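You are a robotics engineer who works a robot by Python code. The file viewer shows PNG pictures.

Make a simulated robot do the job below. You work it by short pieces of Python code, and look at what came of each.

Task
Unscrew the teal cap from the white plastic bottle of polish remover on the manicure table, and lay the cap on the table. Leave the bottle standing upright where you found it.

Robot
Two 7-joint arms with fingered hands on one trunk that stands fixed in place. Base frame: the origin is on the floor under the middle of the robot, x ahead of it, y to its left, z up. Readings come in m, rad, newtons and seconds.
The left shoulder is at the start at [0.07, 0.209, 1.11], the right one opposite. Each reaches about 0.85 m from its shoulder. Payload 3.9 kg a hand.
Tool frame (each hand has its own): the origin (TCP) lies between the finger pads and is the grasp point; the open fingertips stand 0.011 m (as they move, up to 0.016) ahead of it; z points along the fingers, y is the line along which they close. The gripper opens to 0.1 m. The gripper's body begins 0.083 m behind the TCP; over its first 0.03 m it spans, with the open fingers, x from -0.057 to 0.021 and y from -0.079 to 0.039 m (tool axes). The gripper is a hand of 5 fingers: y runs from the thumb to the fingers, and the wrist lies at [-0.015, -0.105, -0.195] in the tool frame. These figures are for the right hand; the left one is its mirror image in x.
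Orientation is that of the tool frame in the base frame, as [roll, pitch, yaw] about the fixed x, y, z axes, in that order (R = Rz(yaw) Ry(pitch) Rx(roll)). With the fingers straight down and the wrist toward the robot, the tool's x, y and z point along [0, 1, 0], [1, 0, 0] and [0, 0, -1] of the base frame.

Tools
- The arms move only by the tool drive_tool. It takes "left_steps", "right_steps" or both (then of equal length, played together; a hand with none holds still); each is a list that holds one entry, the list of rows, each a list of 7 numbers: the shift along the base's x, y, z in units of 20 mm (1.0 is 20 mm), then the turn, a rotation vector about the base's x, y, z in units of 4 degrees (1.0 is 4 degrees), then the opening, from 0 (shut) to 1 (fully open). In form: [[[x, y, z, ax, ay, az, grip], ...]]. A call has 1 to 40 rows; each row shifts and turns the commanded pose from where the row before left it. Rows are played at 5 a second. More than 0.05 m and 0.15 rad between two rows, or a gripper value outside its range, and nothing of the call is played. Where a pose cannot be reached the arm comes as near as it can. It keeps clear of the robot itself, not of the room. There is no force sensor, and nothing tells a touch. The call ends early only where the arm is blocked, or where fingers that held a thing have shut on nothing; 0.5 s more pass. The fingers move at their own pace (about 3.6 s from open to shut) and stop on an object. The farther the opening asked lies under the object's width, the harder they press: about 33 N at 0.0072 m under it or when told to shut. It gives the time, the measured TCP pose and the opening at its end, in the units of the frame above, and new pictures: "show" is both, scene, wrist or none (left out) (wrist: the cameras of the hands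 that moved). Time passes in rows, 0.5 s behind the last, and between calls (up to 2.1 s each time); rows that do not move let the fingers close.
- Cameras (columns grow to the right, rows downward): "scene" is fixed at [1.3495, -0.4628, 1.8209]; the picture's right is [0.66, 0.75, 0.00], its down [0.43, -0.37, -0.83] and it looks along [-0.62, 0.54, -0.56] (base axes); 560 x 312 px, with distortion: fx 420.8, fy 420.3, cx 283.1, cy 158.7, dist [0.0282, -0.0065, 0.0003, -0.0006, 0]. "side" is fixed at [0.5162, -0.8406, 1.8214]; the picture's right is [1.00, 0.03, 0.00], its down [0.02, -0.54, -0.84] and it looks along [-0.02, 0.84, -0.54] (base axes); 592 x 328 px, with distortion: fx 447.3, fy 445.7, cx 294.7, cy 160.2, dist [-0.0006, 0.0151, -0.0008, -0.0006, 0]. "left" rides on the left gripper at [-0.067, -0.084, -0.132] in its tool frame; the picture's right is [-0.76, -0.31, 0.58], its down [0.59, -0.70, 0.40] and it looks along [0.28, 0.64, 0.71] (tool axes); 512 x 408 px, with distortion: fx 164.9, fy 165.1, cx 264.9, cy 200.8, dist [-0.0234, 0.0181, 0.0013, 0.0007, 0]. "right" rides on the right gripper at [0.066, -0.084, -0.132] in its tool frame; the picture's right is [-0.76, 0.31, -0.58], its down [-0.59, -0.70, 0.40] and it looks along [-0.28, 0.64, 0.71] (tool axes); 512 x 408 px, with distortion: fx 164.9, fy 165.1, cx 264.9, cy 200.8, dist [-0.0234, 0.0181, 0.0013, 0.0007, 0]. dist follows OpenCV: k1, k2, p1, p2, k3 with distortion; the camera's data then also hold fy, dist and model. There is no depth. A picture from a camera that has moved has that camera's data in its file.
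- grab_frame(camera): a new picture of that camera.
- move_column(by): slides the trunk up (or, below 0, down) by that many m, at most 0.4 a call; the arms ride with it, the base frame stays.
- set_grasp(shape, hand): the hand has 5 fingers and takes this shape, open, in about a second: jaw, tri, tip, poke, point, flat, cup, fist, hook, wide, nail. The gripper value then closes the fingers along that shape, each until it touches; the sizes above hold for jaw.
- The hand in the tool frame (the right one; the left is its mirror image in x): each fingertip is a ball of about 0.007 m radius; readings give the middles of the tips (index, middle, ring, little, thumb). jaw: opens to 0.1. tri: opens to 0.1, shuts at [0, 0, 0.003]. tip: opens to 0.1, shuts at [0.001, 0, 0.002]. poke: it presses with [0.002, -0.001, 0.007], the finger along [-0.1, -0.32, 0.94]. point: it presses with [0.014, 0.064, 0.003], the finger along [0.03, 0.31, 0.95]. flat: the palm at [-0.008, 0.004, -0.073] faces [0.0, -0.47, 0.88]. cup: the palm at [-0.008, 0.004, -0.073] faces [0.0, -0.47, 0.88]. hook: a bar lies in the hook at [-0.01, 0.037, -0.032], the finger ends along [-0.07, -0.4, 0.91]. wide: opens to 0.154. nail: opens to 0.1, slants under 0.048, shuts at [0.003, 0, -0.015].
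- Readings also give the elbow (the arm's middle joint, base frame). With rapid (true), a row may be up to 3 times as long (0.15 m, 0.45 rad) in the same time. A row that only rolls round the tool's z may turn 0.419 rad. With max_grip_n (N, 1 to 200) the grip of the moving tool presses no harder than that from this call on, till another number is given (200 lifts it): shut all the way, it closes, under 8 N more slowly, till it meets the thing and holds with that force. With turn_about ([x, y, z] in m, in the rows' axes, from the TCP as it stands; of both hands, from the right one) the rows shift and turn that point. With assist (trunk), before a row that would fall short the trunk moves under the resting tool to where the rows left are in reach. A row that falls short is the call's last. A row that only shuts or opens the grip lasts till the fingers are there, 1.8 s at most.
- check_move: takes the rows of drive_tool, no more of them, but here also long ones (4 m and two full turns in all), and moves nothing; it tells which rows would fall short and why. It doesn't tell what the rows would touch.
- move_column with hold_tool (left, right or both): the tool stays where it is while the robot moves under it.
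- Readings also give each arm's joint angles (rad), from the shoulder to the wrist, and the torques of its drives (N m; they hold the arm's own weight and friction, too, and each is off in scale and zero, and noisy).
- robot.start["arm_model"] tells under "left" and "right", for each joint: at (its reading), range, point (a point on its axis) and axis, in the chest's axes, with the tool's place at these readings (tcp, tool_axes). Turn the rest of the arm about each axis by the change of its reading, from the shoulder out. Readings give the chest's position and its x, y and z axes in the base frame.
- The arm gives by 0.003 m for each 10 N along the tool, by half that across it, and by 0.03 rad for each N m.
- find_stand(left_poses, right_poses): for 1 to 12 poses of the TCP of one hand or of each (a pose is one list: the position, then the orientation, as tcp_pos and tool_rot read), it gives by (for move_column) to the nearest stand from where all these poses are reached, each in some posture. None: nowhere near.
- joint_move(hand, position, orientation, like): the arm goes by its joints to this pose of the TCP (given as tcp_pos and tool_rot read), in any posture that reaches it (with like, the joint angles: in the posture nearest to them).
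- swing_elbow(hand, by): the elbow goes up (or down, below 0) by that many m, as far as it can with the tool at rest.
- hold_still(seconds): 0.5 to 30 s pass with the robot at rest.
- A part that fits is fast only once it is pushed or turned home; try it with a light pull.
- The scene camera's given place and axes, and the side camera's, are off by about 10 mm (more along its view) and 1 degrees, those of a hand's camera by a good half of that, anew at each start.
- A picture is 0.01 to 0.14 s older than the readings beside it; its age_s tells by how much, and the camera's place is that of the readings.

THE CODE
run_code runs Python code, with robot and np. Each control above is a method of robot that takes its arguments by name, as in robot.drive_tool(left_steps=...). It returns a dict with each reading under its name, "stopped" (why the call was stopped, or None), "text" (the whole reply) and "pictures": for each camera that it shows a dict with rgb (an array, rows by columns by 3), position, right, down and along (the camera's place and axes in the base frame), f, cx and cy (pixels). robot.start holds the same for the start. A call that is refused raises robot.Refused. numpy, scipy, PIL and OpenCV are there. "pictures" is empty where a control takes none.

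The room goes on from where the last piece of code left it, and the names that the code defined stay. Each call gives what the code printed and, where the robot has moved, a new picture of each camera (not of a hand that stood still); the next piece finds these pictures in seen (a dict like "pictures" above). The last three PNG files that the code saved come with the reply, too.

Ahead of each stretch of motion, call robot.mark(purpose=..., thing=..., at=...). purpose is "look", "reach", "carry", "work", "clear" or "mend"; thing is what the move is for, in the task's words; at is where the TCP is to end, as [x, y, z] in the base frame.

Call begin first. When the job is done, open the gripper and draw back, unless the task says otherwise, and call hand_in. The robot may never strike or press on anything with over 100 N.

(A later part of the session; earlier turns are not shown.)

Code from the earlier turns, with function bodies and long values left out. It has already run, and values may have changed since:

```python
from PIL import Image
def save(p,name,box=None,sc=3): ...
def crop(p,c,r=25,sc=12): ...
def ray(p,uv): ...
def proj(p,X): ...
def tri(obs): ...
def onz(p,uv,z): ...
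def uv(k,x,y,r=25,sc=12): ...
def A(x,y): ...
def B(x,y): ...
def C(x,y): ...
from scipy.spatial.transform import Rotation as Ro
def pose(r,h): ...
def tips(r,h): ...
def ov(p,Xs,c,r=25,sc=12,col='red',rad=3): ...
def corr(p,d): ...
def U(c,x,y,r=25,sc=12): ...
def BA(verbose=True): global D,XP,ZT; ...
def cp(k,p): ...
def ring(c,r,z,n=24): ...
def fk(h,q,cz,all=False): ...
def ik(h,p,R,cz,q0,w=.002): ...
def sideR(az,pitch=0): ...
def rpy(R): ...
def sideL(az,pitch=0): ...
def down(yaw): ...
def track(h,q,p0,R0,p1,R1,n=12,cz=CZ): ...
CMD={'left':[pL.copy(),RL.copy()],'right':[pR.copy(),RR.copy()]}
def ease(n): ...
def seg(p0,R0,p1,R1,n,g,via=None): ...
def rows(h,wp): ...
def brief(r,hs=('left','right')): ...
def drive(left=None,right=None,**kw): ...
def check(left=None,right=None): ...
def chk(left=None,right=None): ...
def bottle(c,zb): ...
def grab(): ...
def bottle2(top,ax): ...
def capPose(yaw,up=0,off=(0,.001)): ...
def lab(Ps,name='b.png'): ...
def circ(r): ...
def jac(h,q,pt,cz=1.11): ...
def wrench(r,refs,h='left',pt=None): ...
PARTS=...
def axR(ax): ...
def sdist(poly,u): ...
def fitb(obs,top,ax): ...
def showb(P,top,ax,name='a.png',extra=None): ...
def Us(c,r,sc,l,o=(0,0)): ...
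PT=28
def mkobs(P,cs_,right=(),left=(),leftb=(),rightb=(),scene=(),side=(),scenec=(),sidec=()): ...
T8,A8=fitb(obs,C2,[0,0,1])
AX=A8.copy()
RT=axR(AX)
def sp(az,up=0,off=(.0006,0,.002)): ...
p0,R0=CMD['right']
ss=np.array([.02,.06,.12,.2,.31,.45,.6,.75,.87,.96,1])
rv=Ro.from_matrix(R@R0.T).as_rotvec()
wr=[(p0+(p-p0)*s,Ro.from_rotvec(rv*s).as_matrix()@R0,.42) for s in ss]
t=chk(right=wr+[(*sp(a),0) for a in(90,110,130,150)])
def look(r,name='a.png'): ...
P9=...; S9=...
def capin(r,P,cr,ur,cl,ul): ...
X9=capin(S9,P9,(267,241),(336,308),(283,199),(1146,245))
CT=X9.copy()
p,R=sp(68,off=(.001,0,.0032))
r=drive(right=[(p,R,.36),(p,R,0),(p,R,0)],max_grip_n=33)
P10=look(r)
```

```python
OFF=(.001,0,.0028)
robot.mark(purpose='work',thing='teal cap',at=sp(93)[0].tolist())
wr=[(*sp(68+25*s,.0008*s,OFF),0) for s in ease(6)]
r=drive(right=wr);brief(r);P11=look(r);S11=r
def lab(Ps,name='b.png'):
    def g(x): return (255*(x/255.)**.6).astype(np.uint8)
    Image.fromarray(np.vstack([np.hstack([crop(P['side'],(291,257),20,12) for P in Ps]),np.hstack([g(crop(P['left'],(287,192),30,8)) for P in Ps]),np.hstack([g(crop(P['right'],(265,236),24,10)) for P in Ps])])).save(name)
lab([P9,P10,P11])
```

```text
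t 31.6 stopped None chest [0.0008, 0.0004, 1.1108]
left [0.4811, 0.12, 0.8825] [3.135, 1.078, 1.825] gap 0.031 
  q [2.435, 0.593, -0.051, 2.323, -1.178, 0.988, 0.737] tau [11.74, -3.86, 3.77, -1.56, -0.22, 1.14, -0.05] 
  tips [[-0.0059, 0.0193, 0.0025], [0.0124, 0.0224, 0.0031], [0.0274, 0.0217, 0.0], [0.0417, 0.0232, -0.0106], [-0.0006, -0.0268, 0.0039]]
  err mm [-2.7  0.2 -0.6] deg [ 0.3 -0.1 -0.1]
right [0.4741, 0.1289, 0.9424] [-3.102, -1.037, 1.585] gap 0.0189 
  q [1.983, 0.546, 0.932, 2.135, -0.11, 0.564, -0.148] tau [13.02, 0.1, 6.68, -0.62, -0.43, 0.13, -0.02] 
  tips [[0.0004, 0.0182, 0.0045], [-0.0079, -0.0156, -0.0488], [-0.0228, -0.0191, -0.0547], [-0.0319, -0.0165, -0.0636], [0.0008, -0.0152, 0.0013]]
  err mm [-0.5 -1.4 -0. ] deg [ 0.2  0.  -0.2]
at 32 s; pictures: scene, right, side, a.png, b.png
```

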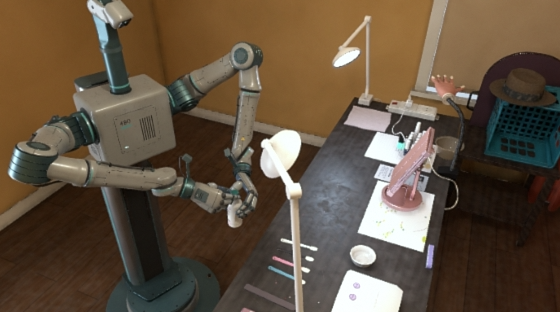

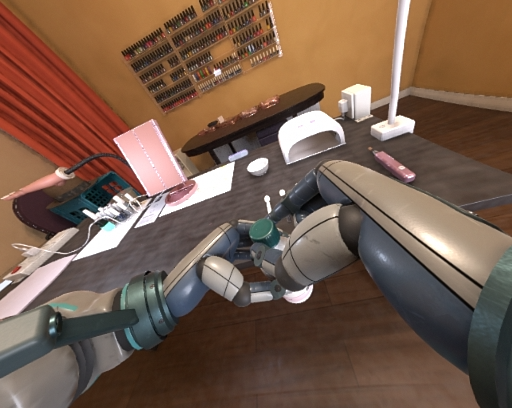

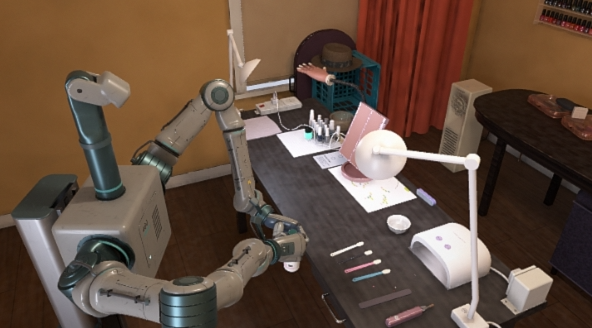

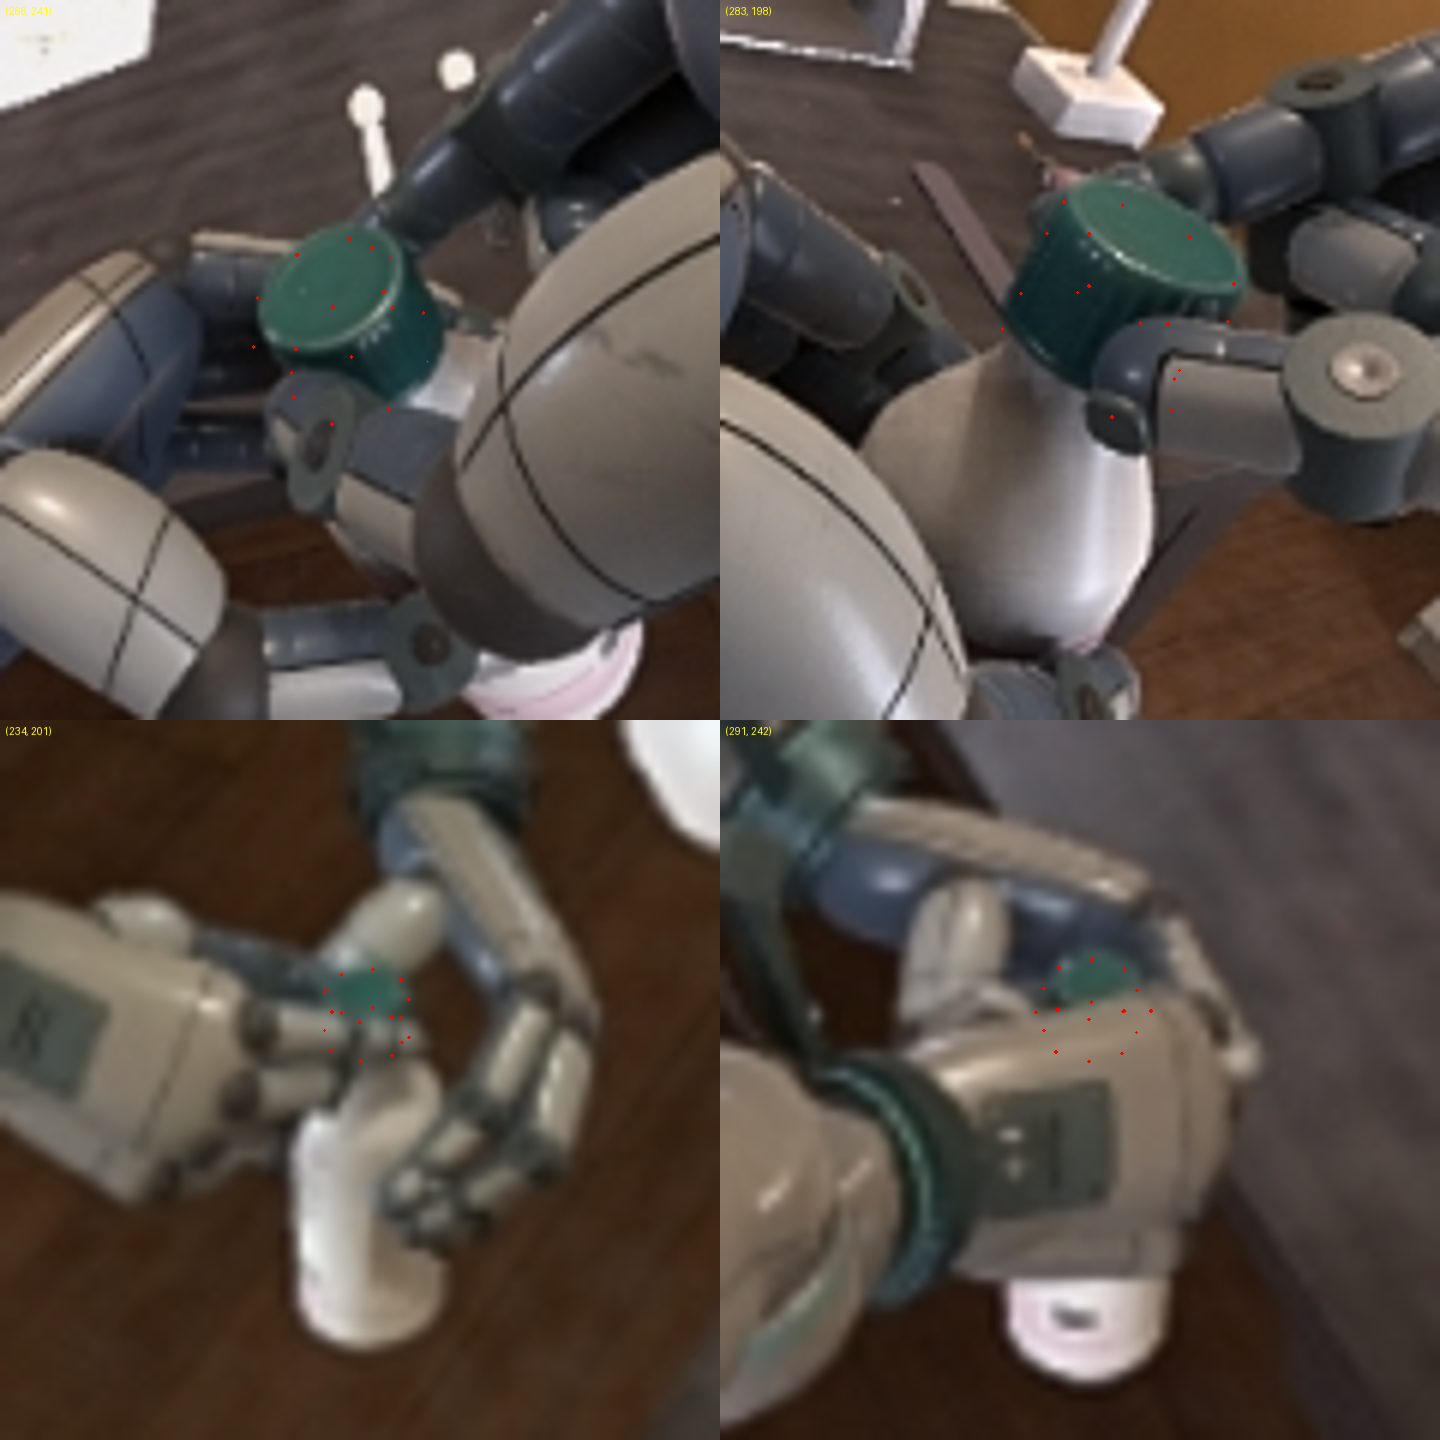

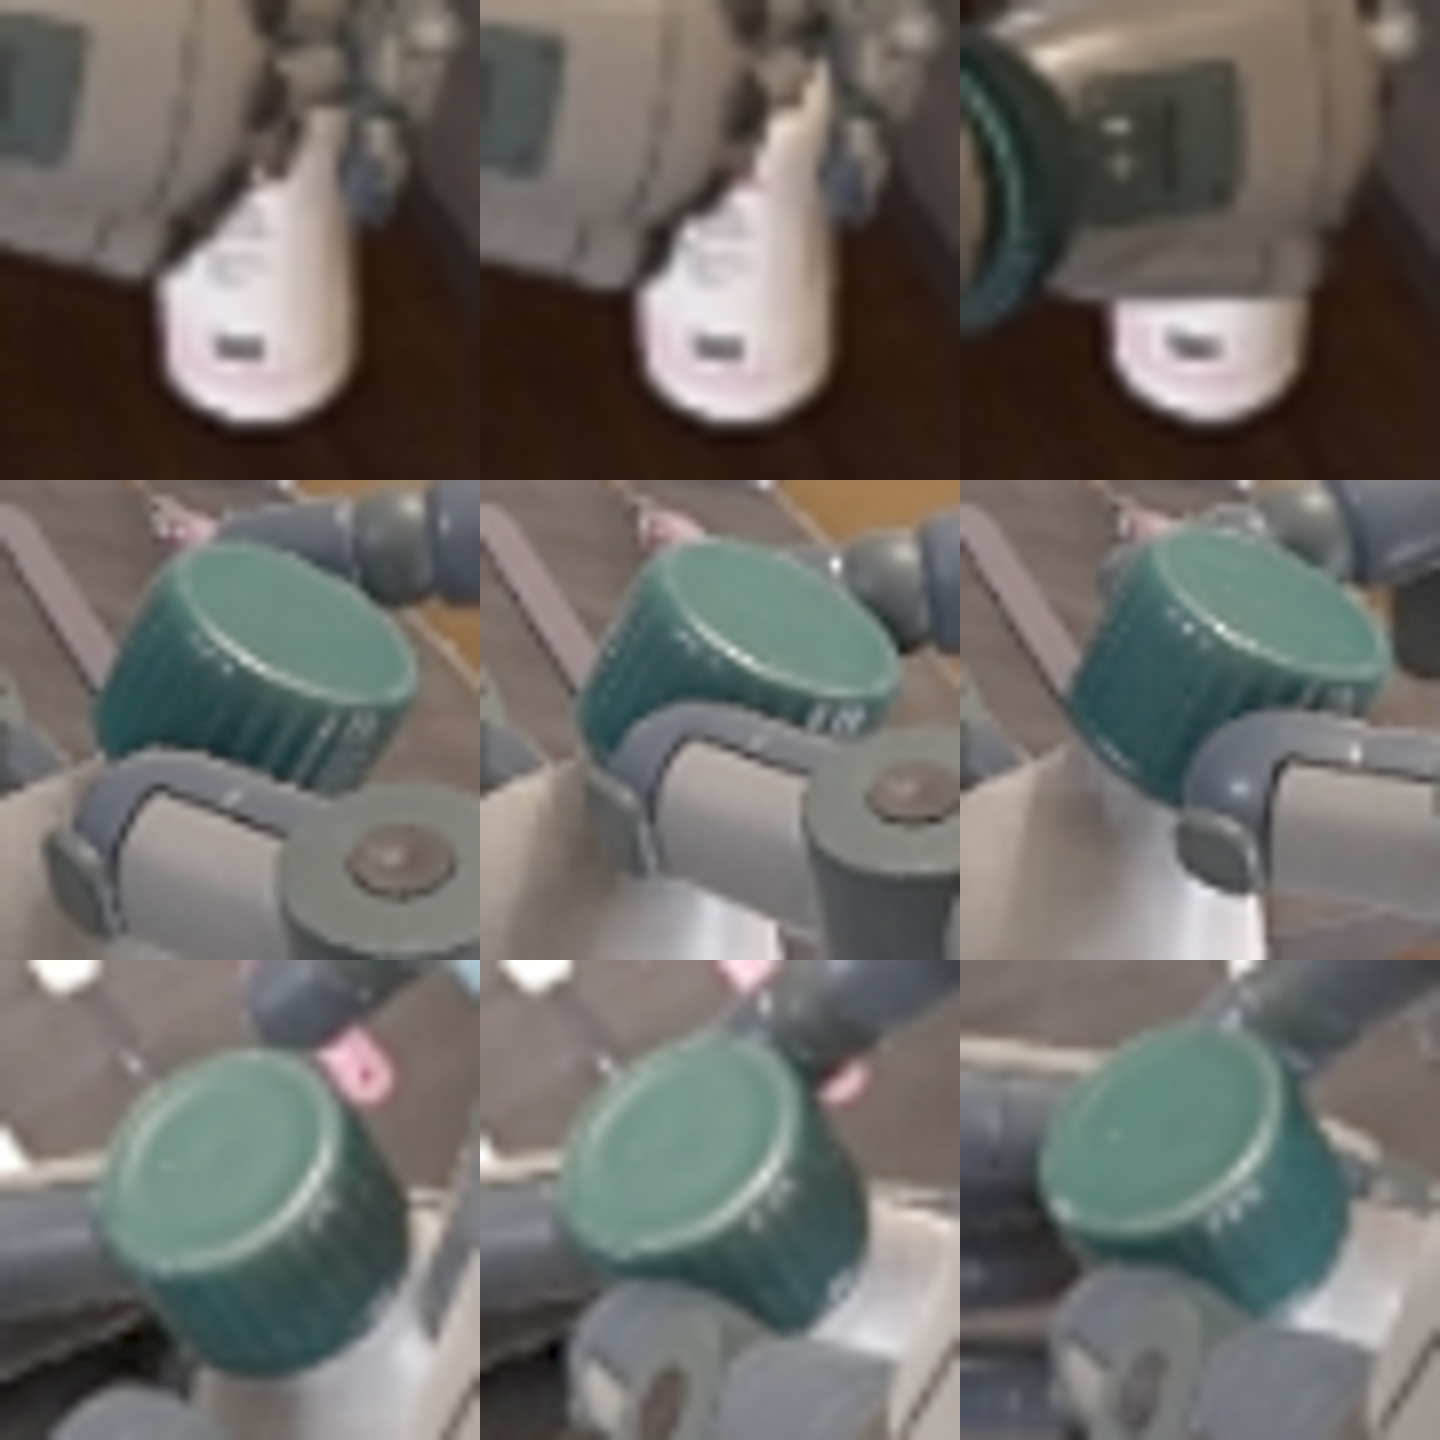

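```python
robot.mark(purpose='work',thing='teal cap',at=sp(153)[0].tolist())
wr=[(*sp(93+60*s,.0008+.0006*s,(.001,0,.0028-.0008*s)),0) for s in (.07,.19,.32,.45,.58,.71,.84,.94,1)]
t=chk(right=wr);print(t)
r=drive(right=wr);brief(r);P12=look(r);S12=r
lab([P10,P11,P12])
for pt in (90,75):
  for dC in ([0,0,0],[-.03,-.03,0],[-.055,-.055,0]):
    g=CT+dC-[0,0,.005]
    R_=[(g,RT@sideR(a,p_),.4) for a,p_ in((100,60),(60,pt),(30,pt),(15,pt),(0,pt),(-15,pt),(-30,pt),(60,pt),(150,pt),(165,pt),(180,pt))]
    print(pt,dC,chk(left=[(CMD['left'][0]+dC,CMD['left'][1],0)]*len(R_),right=R_)[:150])
```

```text
every row is in reach
t 33.9 stopped None chest [0.0008, 0.0007, 1.1108]
left [0.4815, 0.1208, 0.8826] [3.137, 1.083, 1.827] gap 0.0297 
  q [2.435, 0.597, -0.052, 2.32, -1.185, 0.986, 0.742] tau [11.51, -3.39, 4.17, -0.93, -0.37, 1.02, -0.19] 
  tips [[-0.0061, 0.0201, 0.004], [0.0124, 0.0224, 0.0031], [0.0277, 0.0221, -0.0005], [0.0417, 0.0232, -0.0106], [-0.0006, -0.027, 0.0024]]
  err mm [-2.3  1.  -0.5] deg [-0.  -0.1 -0.1]
right [0.4769, 0.131, 0.943] [-3.034, -1.071, 2.577] gap 0.0193 
  q [1.613, 0.3, 1.25, 1.183, 0.164, -1.246, -0.01] tau [16.74, -0.45, 8.07, -0.95, 0.93, 0.3, 0.07] 
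  tips [[0.0004, 0.0182, 0.0045], [-0.0079, -0.0156, -0.0488], [-0.0228, -0.0191, -0.0547], [-0.0319, -0.0165, -0.0636], [-0.0008, -0.0162, 0.0015]]
  err mm [ 0.5 -1.2  0.5] deg [-0.1 -0.1  0.1]
90 [0, 0, 0] right hand would fall short: row 3, 4, 5, 6, 7, 8 (row 3: the arm would meet the robot's body; short by 0.001 m and 0.122 rad; another posture of the 
90 [-0.03, -0.03, 0] right hand would fall short: row 3, 4, 5, 6, 7, 8 (row 3: the arm would meet the robot's body; short by 0.0 m and 0.105 rad; another posture of the ar
90 [-0.055, -0.055, 0] right hand would fall short: row 3, 4, 5, 6, 7, 8 (row 3: the arm would meet the robot's body; short by 0.0 m and 0.052 rad; another posture of the ar
75 [0, 0, 0] right hand would fall short: row 3, 4, 5, 6, 7, 8 (row 3: the arm would meet the robot's body; short by 0.0 m and 0.175 rad; another posture of the ar
75 [-0.03, -0.03, 0] right hand would fall short: row 7, 9, 10, 11 (row 7: the arm would meet the robot's body; short by 0.001 m and 0.122 rad; another posture of the arm 
75 [-0.055, -0.055, 0] right hand would fall short: row 10, 11 (row 10: joint 7 at its end (1 is at the shoulder); short by 0.001 m and 0.297 rad; another posture of the arm
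at 34 s; pictures: scene, right, side, a.png, b.png
```

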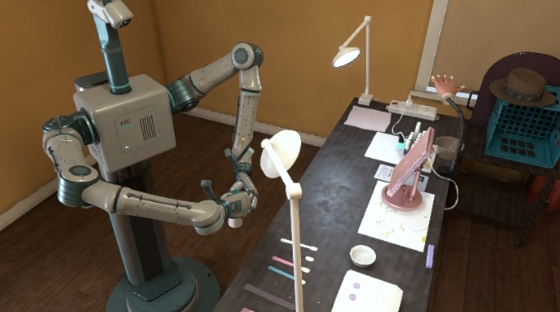

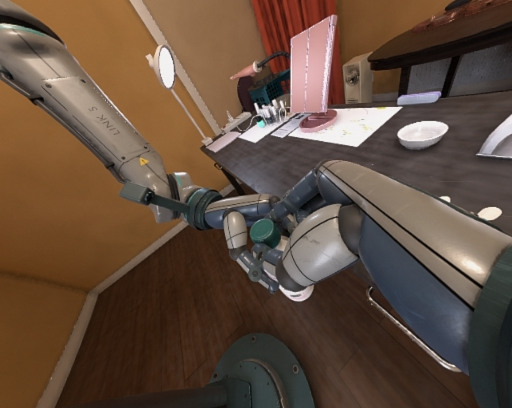

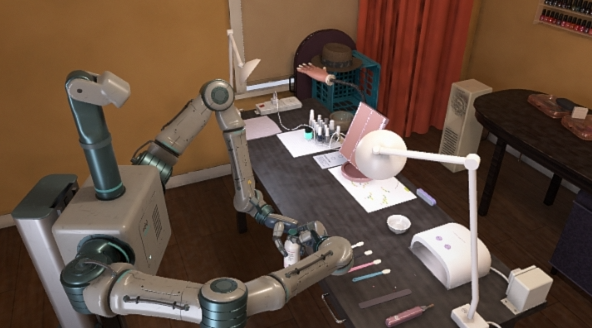

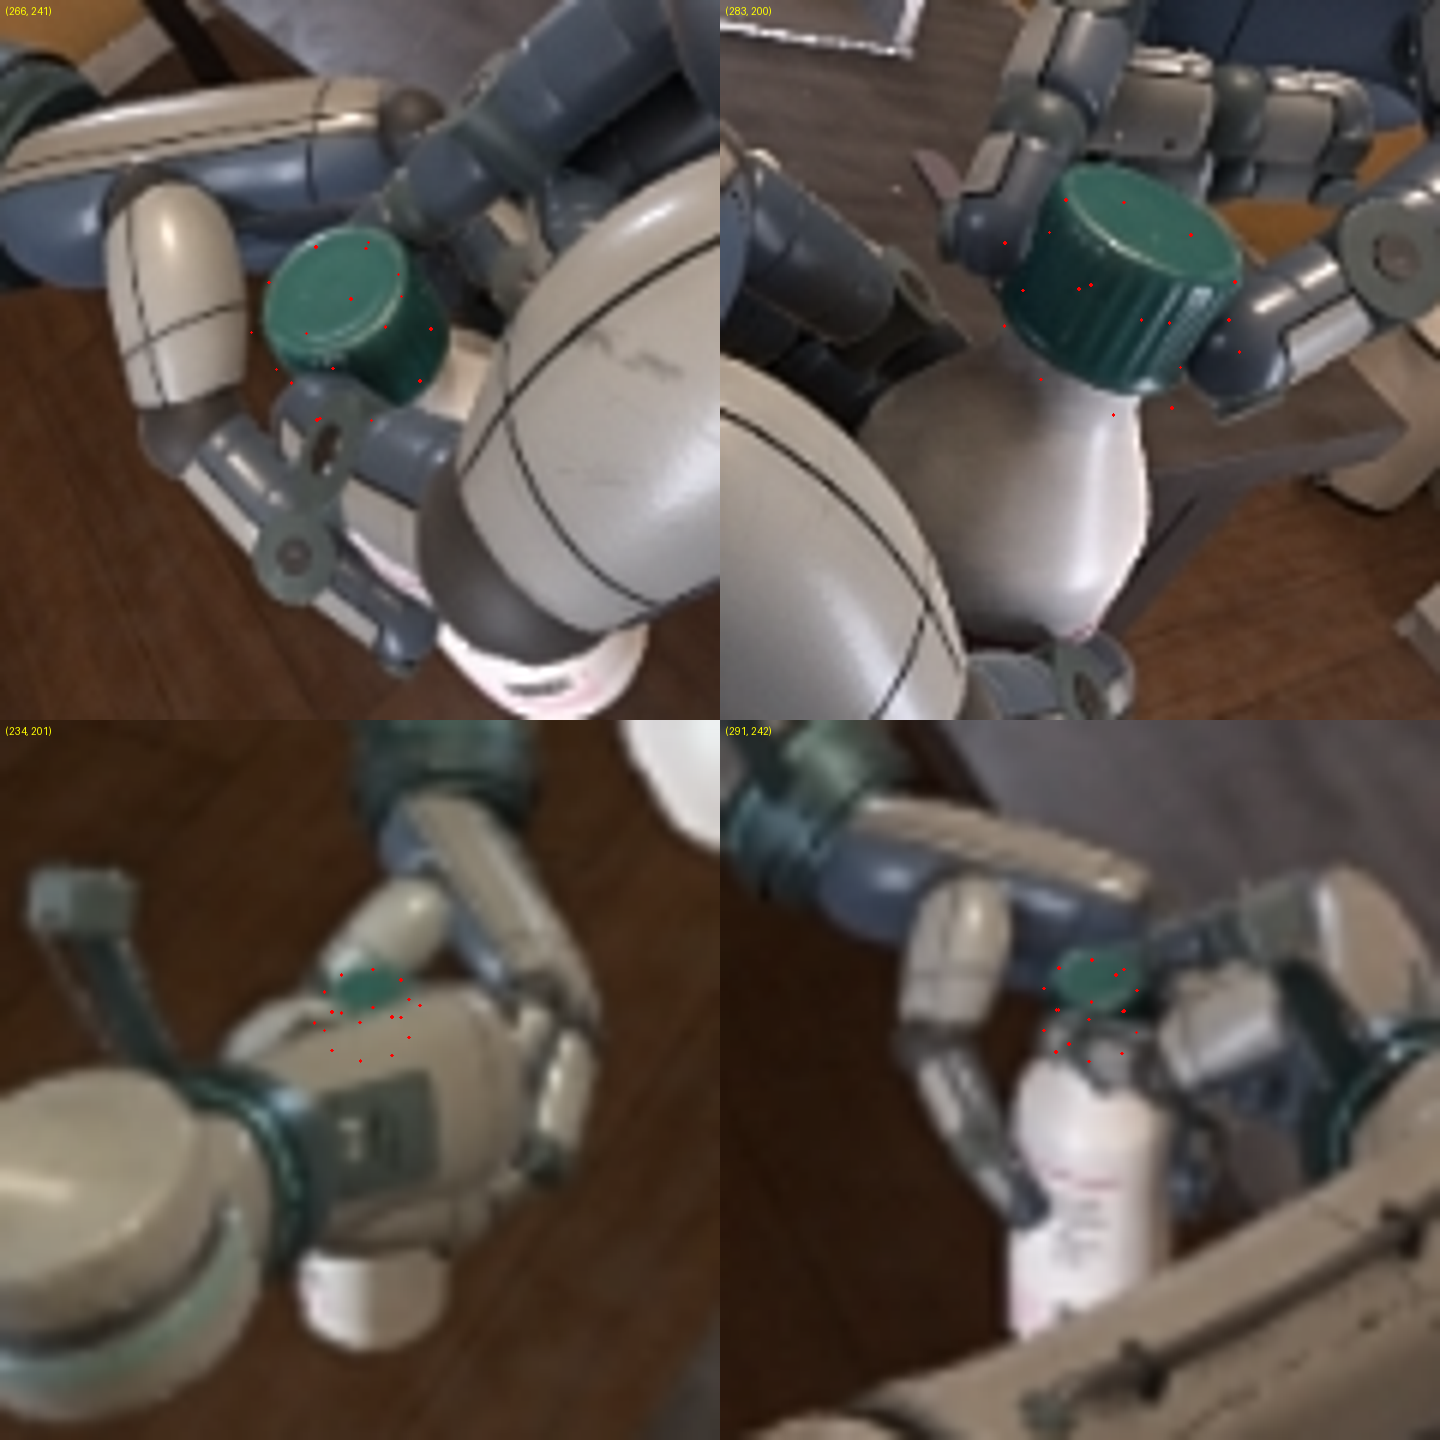

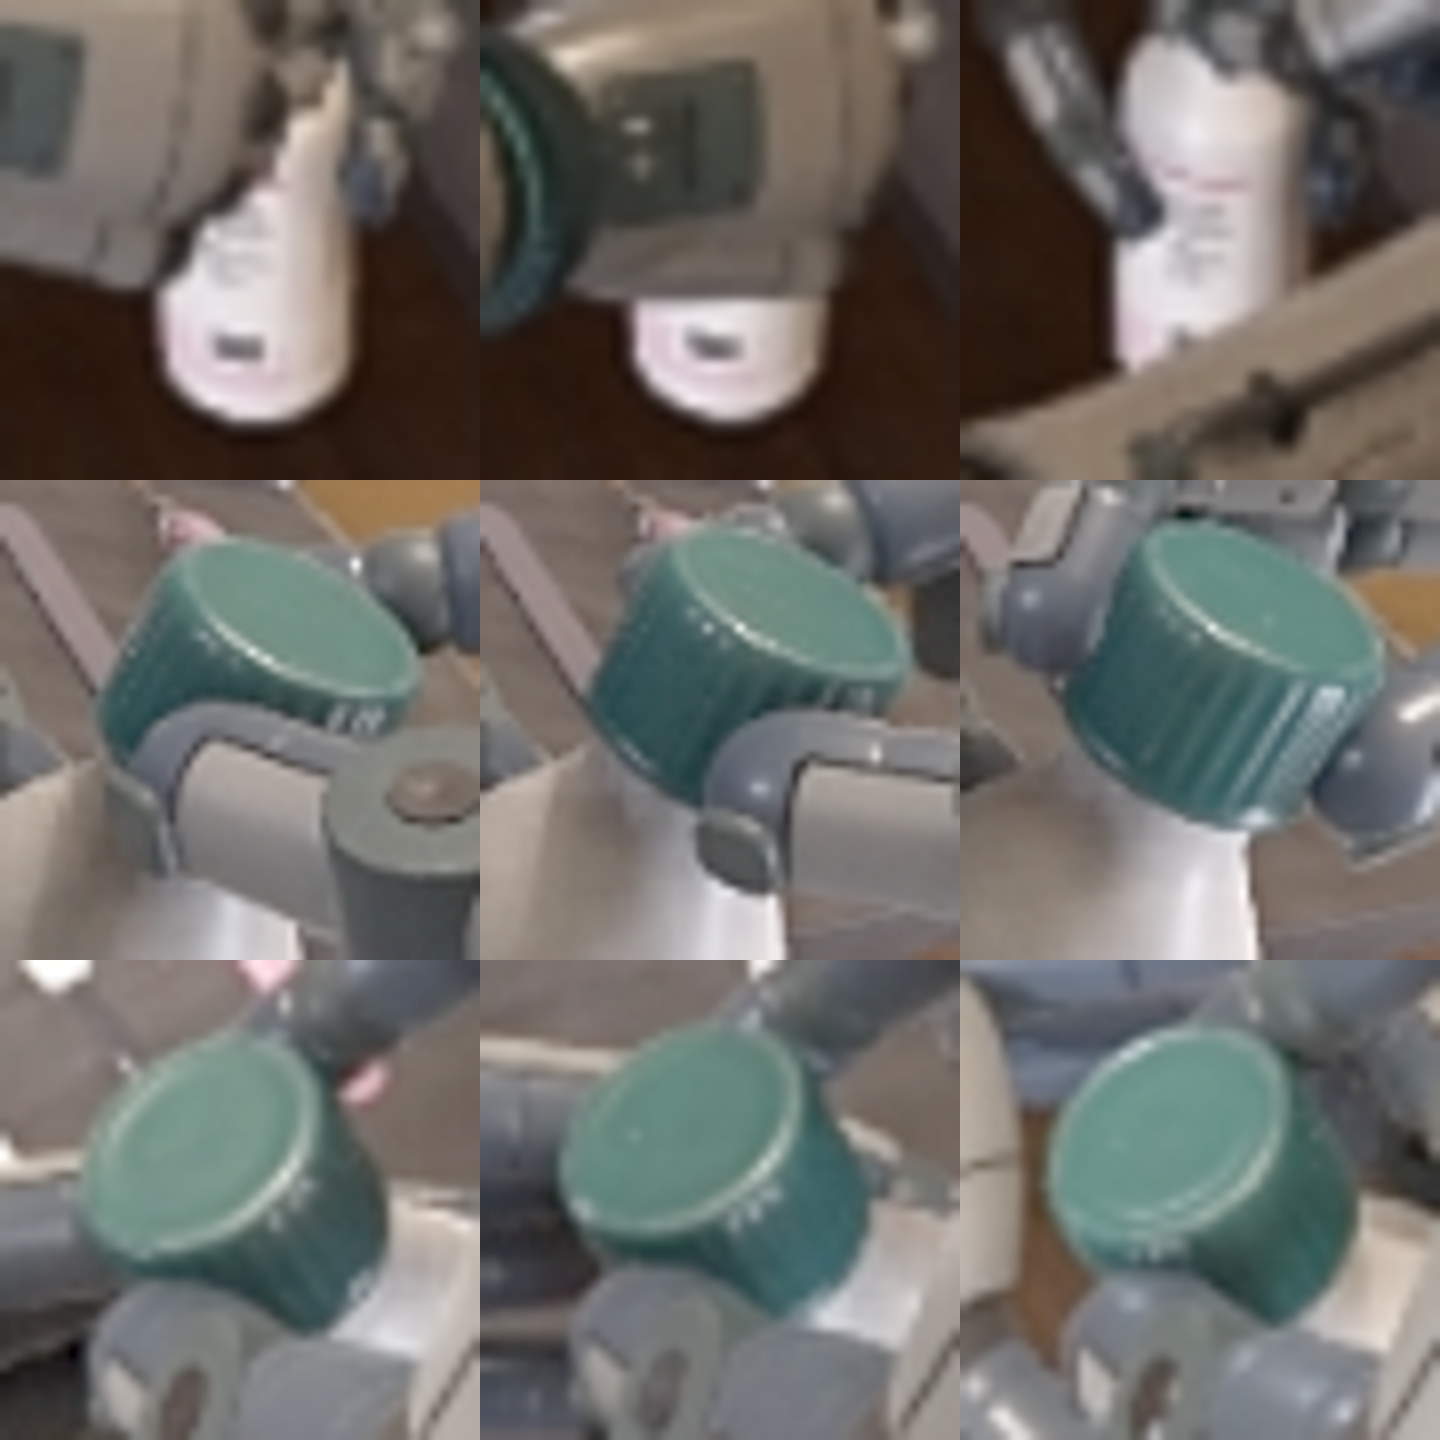

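```python
X12=capin(S12,P12,(266,241),(336,292),(283,200),(1153,225))
CT0,AX0=X12.copy(),AX.copy()
pl0,Rl0=[x.copy() for x in CMD['left']]
dC=np.array([-.06,-.06,0]);rvu=Ro.from_matrix(axR(AX0).T).as_rotvec()
def trans(n,az1,pt1,g=.45):
    wl=[];wr=[]
    for s in ease(n):
        u=min(1,s/.6);u=u*u*(3-2*u);Q=Ro.from_rotvec(rvu*u).as_matrix();c=CT0+dC*u;a=Q@AX0
        wl.append((c+Q@(pl0-CT0),Q@Rl0,0))
        R=axR(a)@sideR(153+(az1-153)*s,28+(pt1-28)*min(1,s/.7));wr.append((c-a*.008-R@np.array([.0005,0,.002]),R,g))
    return wl,wr
for pt1 in (68,72,76,80):
    wl,wr=trans(26,-30,pt1)
    ex=[(wr[-1][0],sideR(a,pt1),.2) for a in(15,60,105,150,105,60,15,-30)]
    print(pt1,chk(left=wl+[wl[-1]]*len(ex),right=wr+ex)[:200],np.radians(4*np.linalg.norm(np.array(rows('right',wr))[0,:,3:6],axis=1)).max())
```

```text
top [0.478  0.1328 0.9512] [array([ 0.1, -0.4]), array([0.2, 0.4])] mid in tool [-0.0003  0.0017 -0.0001] from tips: fwd,side,up [-0.0028  0.0007  0.0013]
68 left hand would fall short: row 14, 15, 16, 17, 18, 19, 20, 21, 22, 23, 24, 25, 26, 27, 28, 29, 30, 31, 32, 33, 34 (row 14: joint 4 at its end (1 is at the shoulder); short by 0.006 m and 0.0 rad; the 0.14298341421538271
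72 left hand would fall short: row 14, 15, 16, 17, 18, 19, 20, 21, 22, 23, 24, 25, 26, 27, 28, 29, 30, 31, 32, 33, 34 (row 14: joint 4 at its end (1 is at the shoulder); short by 0.006 m and 0.0 rad; the 0.14430912625548734
76 left hand would fall short: row 14, 15, 16, 17, 18, 19, 20, 21, 22, 23, 24, 25, 26, 27, 28, 29, 30, 31, 32, 33, 34 (row 14: joint 4 at its end (1 is at the shoulder); short by 0.006 m and 0.0 rad; the 0.1457473022774203
80 left hand would fall short: row 14, 15, 16, 17, 18, 19, 20, 21, 22, 23, 24, 25, 26, 27, 28, 29, 30, 31, 32, 33, 34 (row 14: joint 4 at its end (1 is at the shoulder); short by 0.006 m and 0.0 rad; the 0.14729479655157005
at 34 s; pictures: scene, side
```

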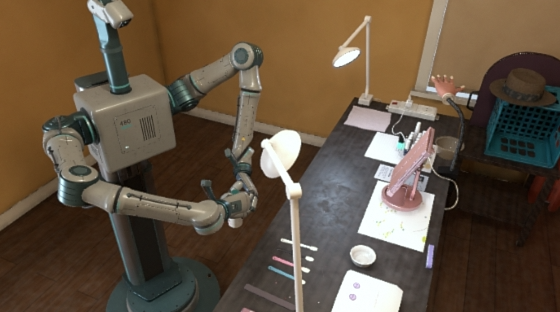

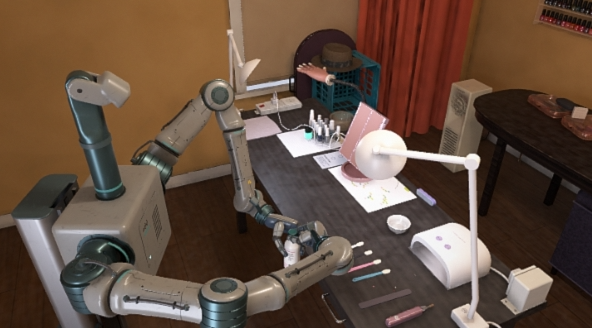

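```python
import re
def short(t): return re.sub(r'row (\d+)(, \d+)+',r'row \1..',t)[:170]
for dC in ([-.035,-.07,0],[-.04,-.07,-.02],[-.045,-.06,-.03],[-.02,-.08,-.01]):
  dC=np.array(dC)
  for pt1 in (68,74,80):
    wl,wr=trans(26,-30,pt1)
    ex=[(wr[-1][0],sideR(a,pt1),.2) for a in(15,60,105,150,105,60,15,-30)]
    print(dC,pt1,short(chk(left=wl+[wl[-1]]*len(ex),right=wr+ex)))
```

```text
[-0.035 -0.07   0.   ] 68 right hand would fall short: row 30 (row 30: joint 7 at its end (1 is at the shoulder); short by 0.001 m and 0.14 rad; another posture of the arm reaches the last pose; w
[-0.035 -0.07   0.   ] 74 right hand would fall short: row 30 (row 30: joint 7 at its end (1 is at the shoulder); short by 0.0 m and 0.087 rad; another posture of the arm reaches the last pose; wi
[-0.035 -0.07   0.   ] 80 every row is in reach
[-0.04 -0.07 -0.02] 68 right hand would fall short: row 30 (row 30: joint 7 at its end (1 is at the shoulder); short by 0.001 m and 0.122 rad; another posture of the arm reaches the last pose; 
[-0.04 -0.07 -0.02] 74 right hand would fall short: row 30 (row 30: joint 7 at its end (1 is at the shoulder); short by 0.001 m and 0.07 rad; another posture of the arm reaches the last pose; w
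[-0.04 -0.07 -0.02] 80 every row is in reach
[-0.045 -0.06  -0.03 ] 68 right hand would fall short: row 30 (row 30: joint 7 at its end (1 is at the shoulder); short by 0.001 m and 0.105 rad; another posture of the arm reaches the last pose; 
[-0.045 -0.06  -0.03 ] 74 every row is in reach
[-0.045 -0.06  -0.03 ] 80 every row is in reach
[-0.02 -0.08 -0.01] 68 right hand would fall short: row 30 (row 30: joint 7 at its end (1 is at the shoulder); short by 0.0 m and 0.175 rad; another posture of the arm reaches the last pose; wi
[-0.02 -0.08 -0.01] 74 right hand would fall short: row 30 (row 30: joint 7 at its end (1 is at the shoulder); short by 0.001 m and 0.14 rad; another posture of the arm reaches the last pose; w
[-0.02 -0.08 -0.01] 80 right hand would fall short: row 30 (row 30: joint 7 at its end (1 is at the shoulder); short by 0.0 m and 0.07 rad; another posture of the arm reaches the last pose; wit
at 34 s; pictures: scene, side
```

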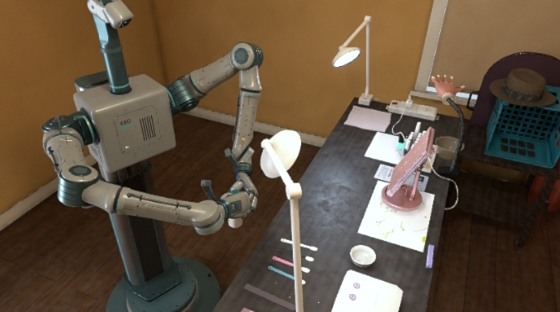

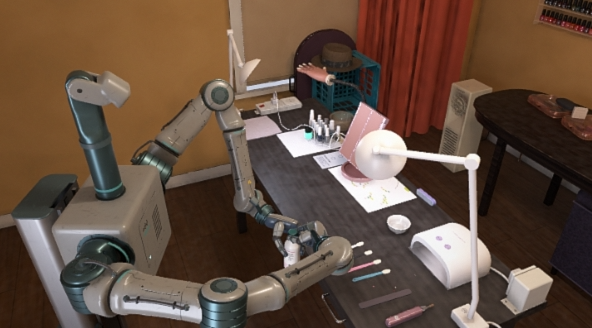

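```python
dC=np.array([-.04,-.07,-.02])
for PT in (90,80):
    wl,wr=trans(27,-30,PT)
    ex=[(wr[-1][0],sideR(a,PT),.2) for a in(15,60,105,150,105,60,15,-30)]
    t=chk(left=wl+[wl[-1]]*len(ex),right=wr+ex);print(PT,short(t))
    if 'every row' in t: break
assert 'every row' in t
robot.mark(purpose='work',thing='teal cap',at=wr[-1][0].tolist())
r=drive(left=[(*CMD['left'],0)]+wl,right=[(*CMD['right'],.45)]+wr)
CT=CT0+dC;AX=np.array([0,0,1.]);RT=np.eye(3)
brief(r);P13=look(r);S13=r
showb(P13,CT,AX,'b.png')
```

```text
90 every row is in reach
t 41.2 stopped None chest [0.0007, 0.0006, 1.1109]
left [0.4415, 0.0536, 0.8635] [3.087, 1.038, 1.779] gap 0.0299 
  q [2.267, 0.469, 0.148, 2.429, -0.935, 1.211, 0.394] tau [12.31, -1.47, 3.69, 0.21, -0.63, 0.82, -0.1] 
  tips [[-0.0048, 0.0201, 0.0026], [0.0111, 0.0218, 0.0038], [0.0274, 0.0234, -0.0006], [0.0417, 0.0232, -0.0106], [-0.0002, -0.0256, 0.0021]]
  err mm [-3.5  0.5  0.9] deg [ 0.   0.1 -0.3]
right [0.4377, 0.0627, 0.927] [3.141, -0.002, -0.521] gap 0.0465 
  q [2.126, -0.274, 0.906, 1.197, 1.655, 2.257, -0.785] tau [13.47, 5.01, 3.36, -4.91, -0.05, 0.54, 0.09] 
  tips [[0.0017, 0.0301, 0.0038], [-0.0091, -0.0121, -0.0323], [-0.0226, -0.0157, -0.0415], [-0.0328, -0.0162, -0.0489], [-0.0002, -0.0304, 0.0026]]
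  err mm [ 0.1 -0.4  1.8] deg [-0.1 -0.1  0.1]
at 41 s; pictures: scene, right, left, side, a.png, b.png
```

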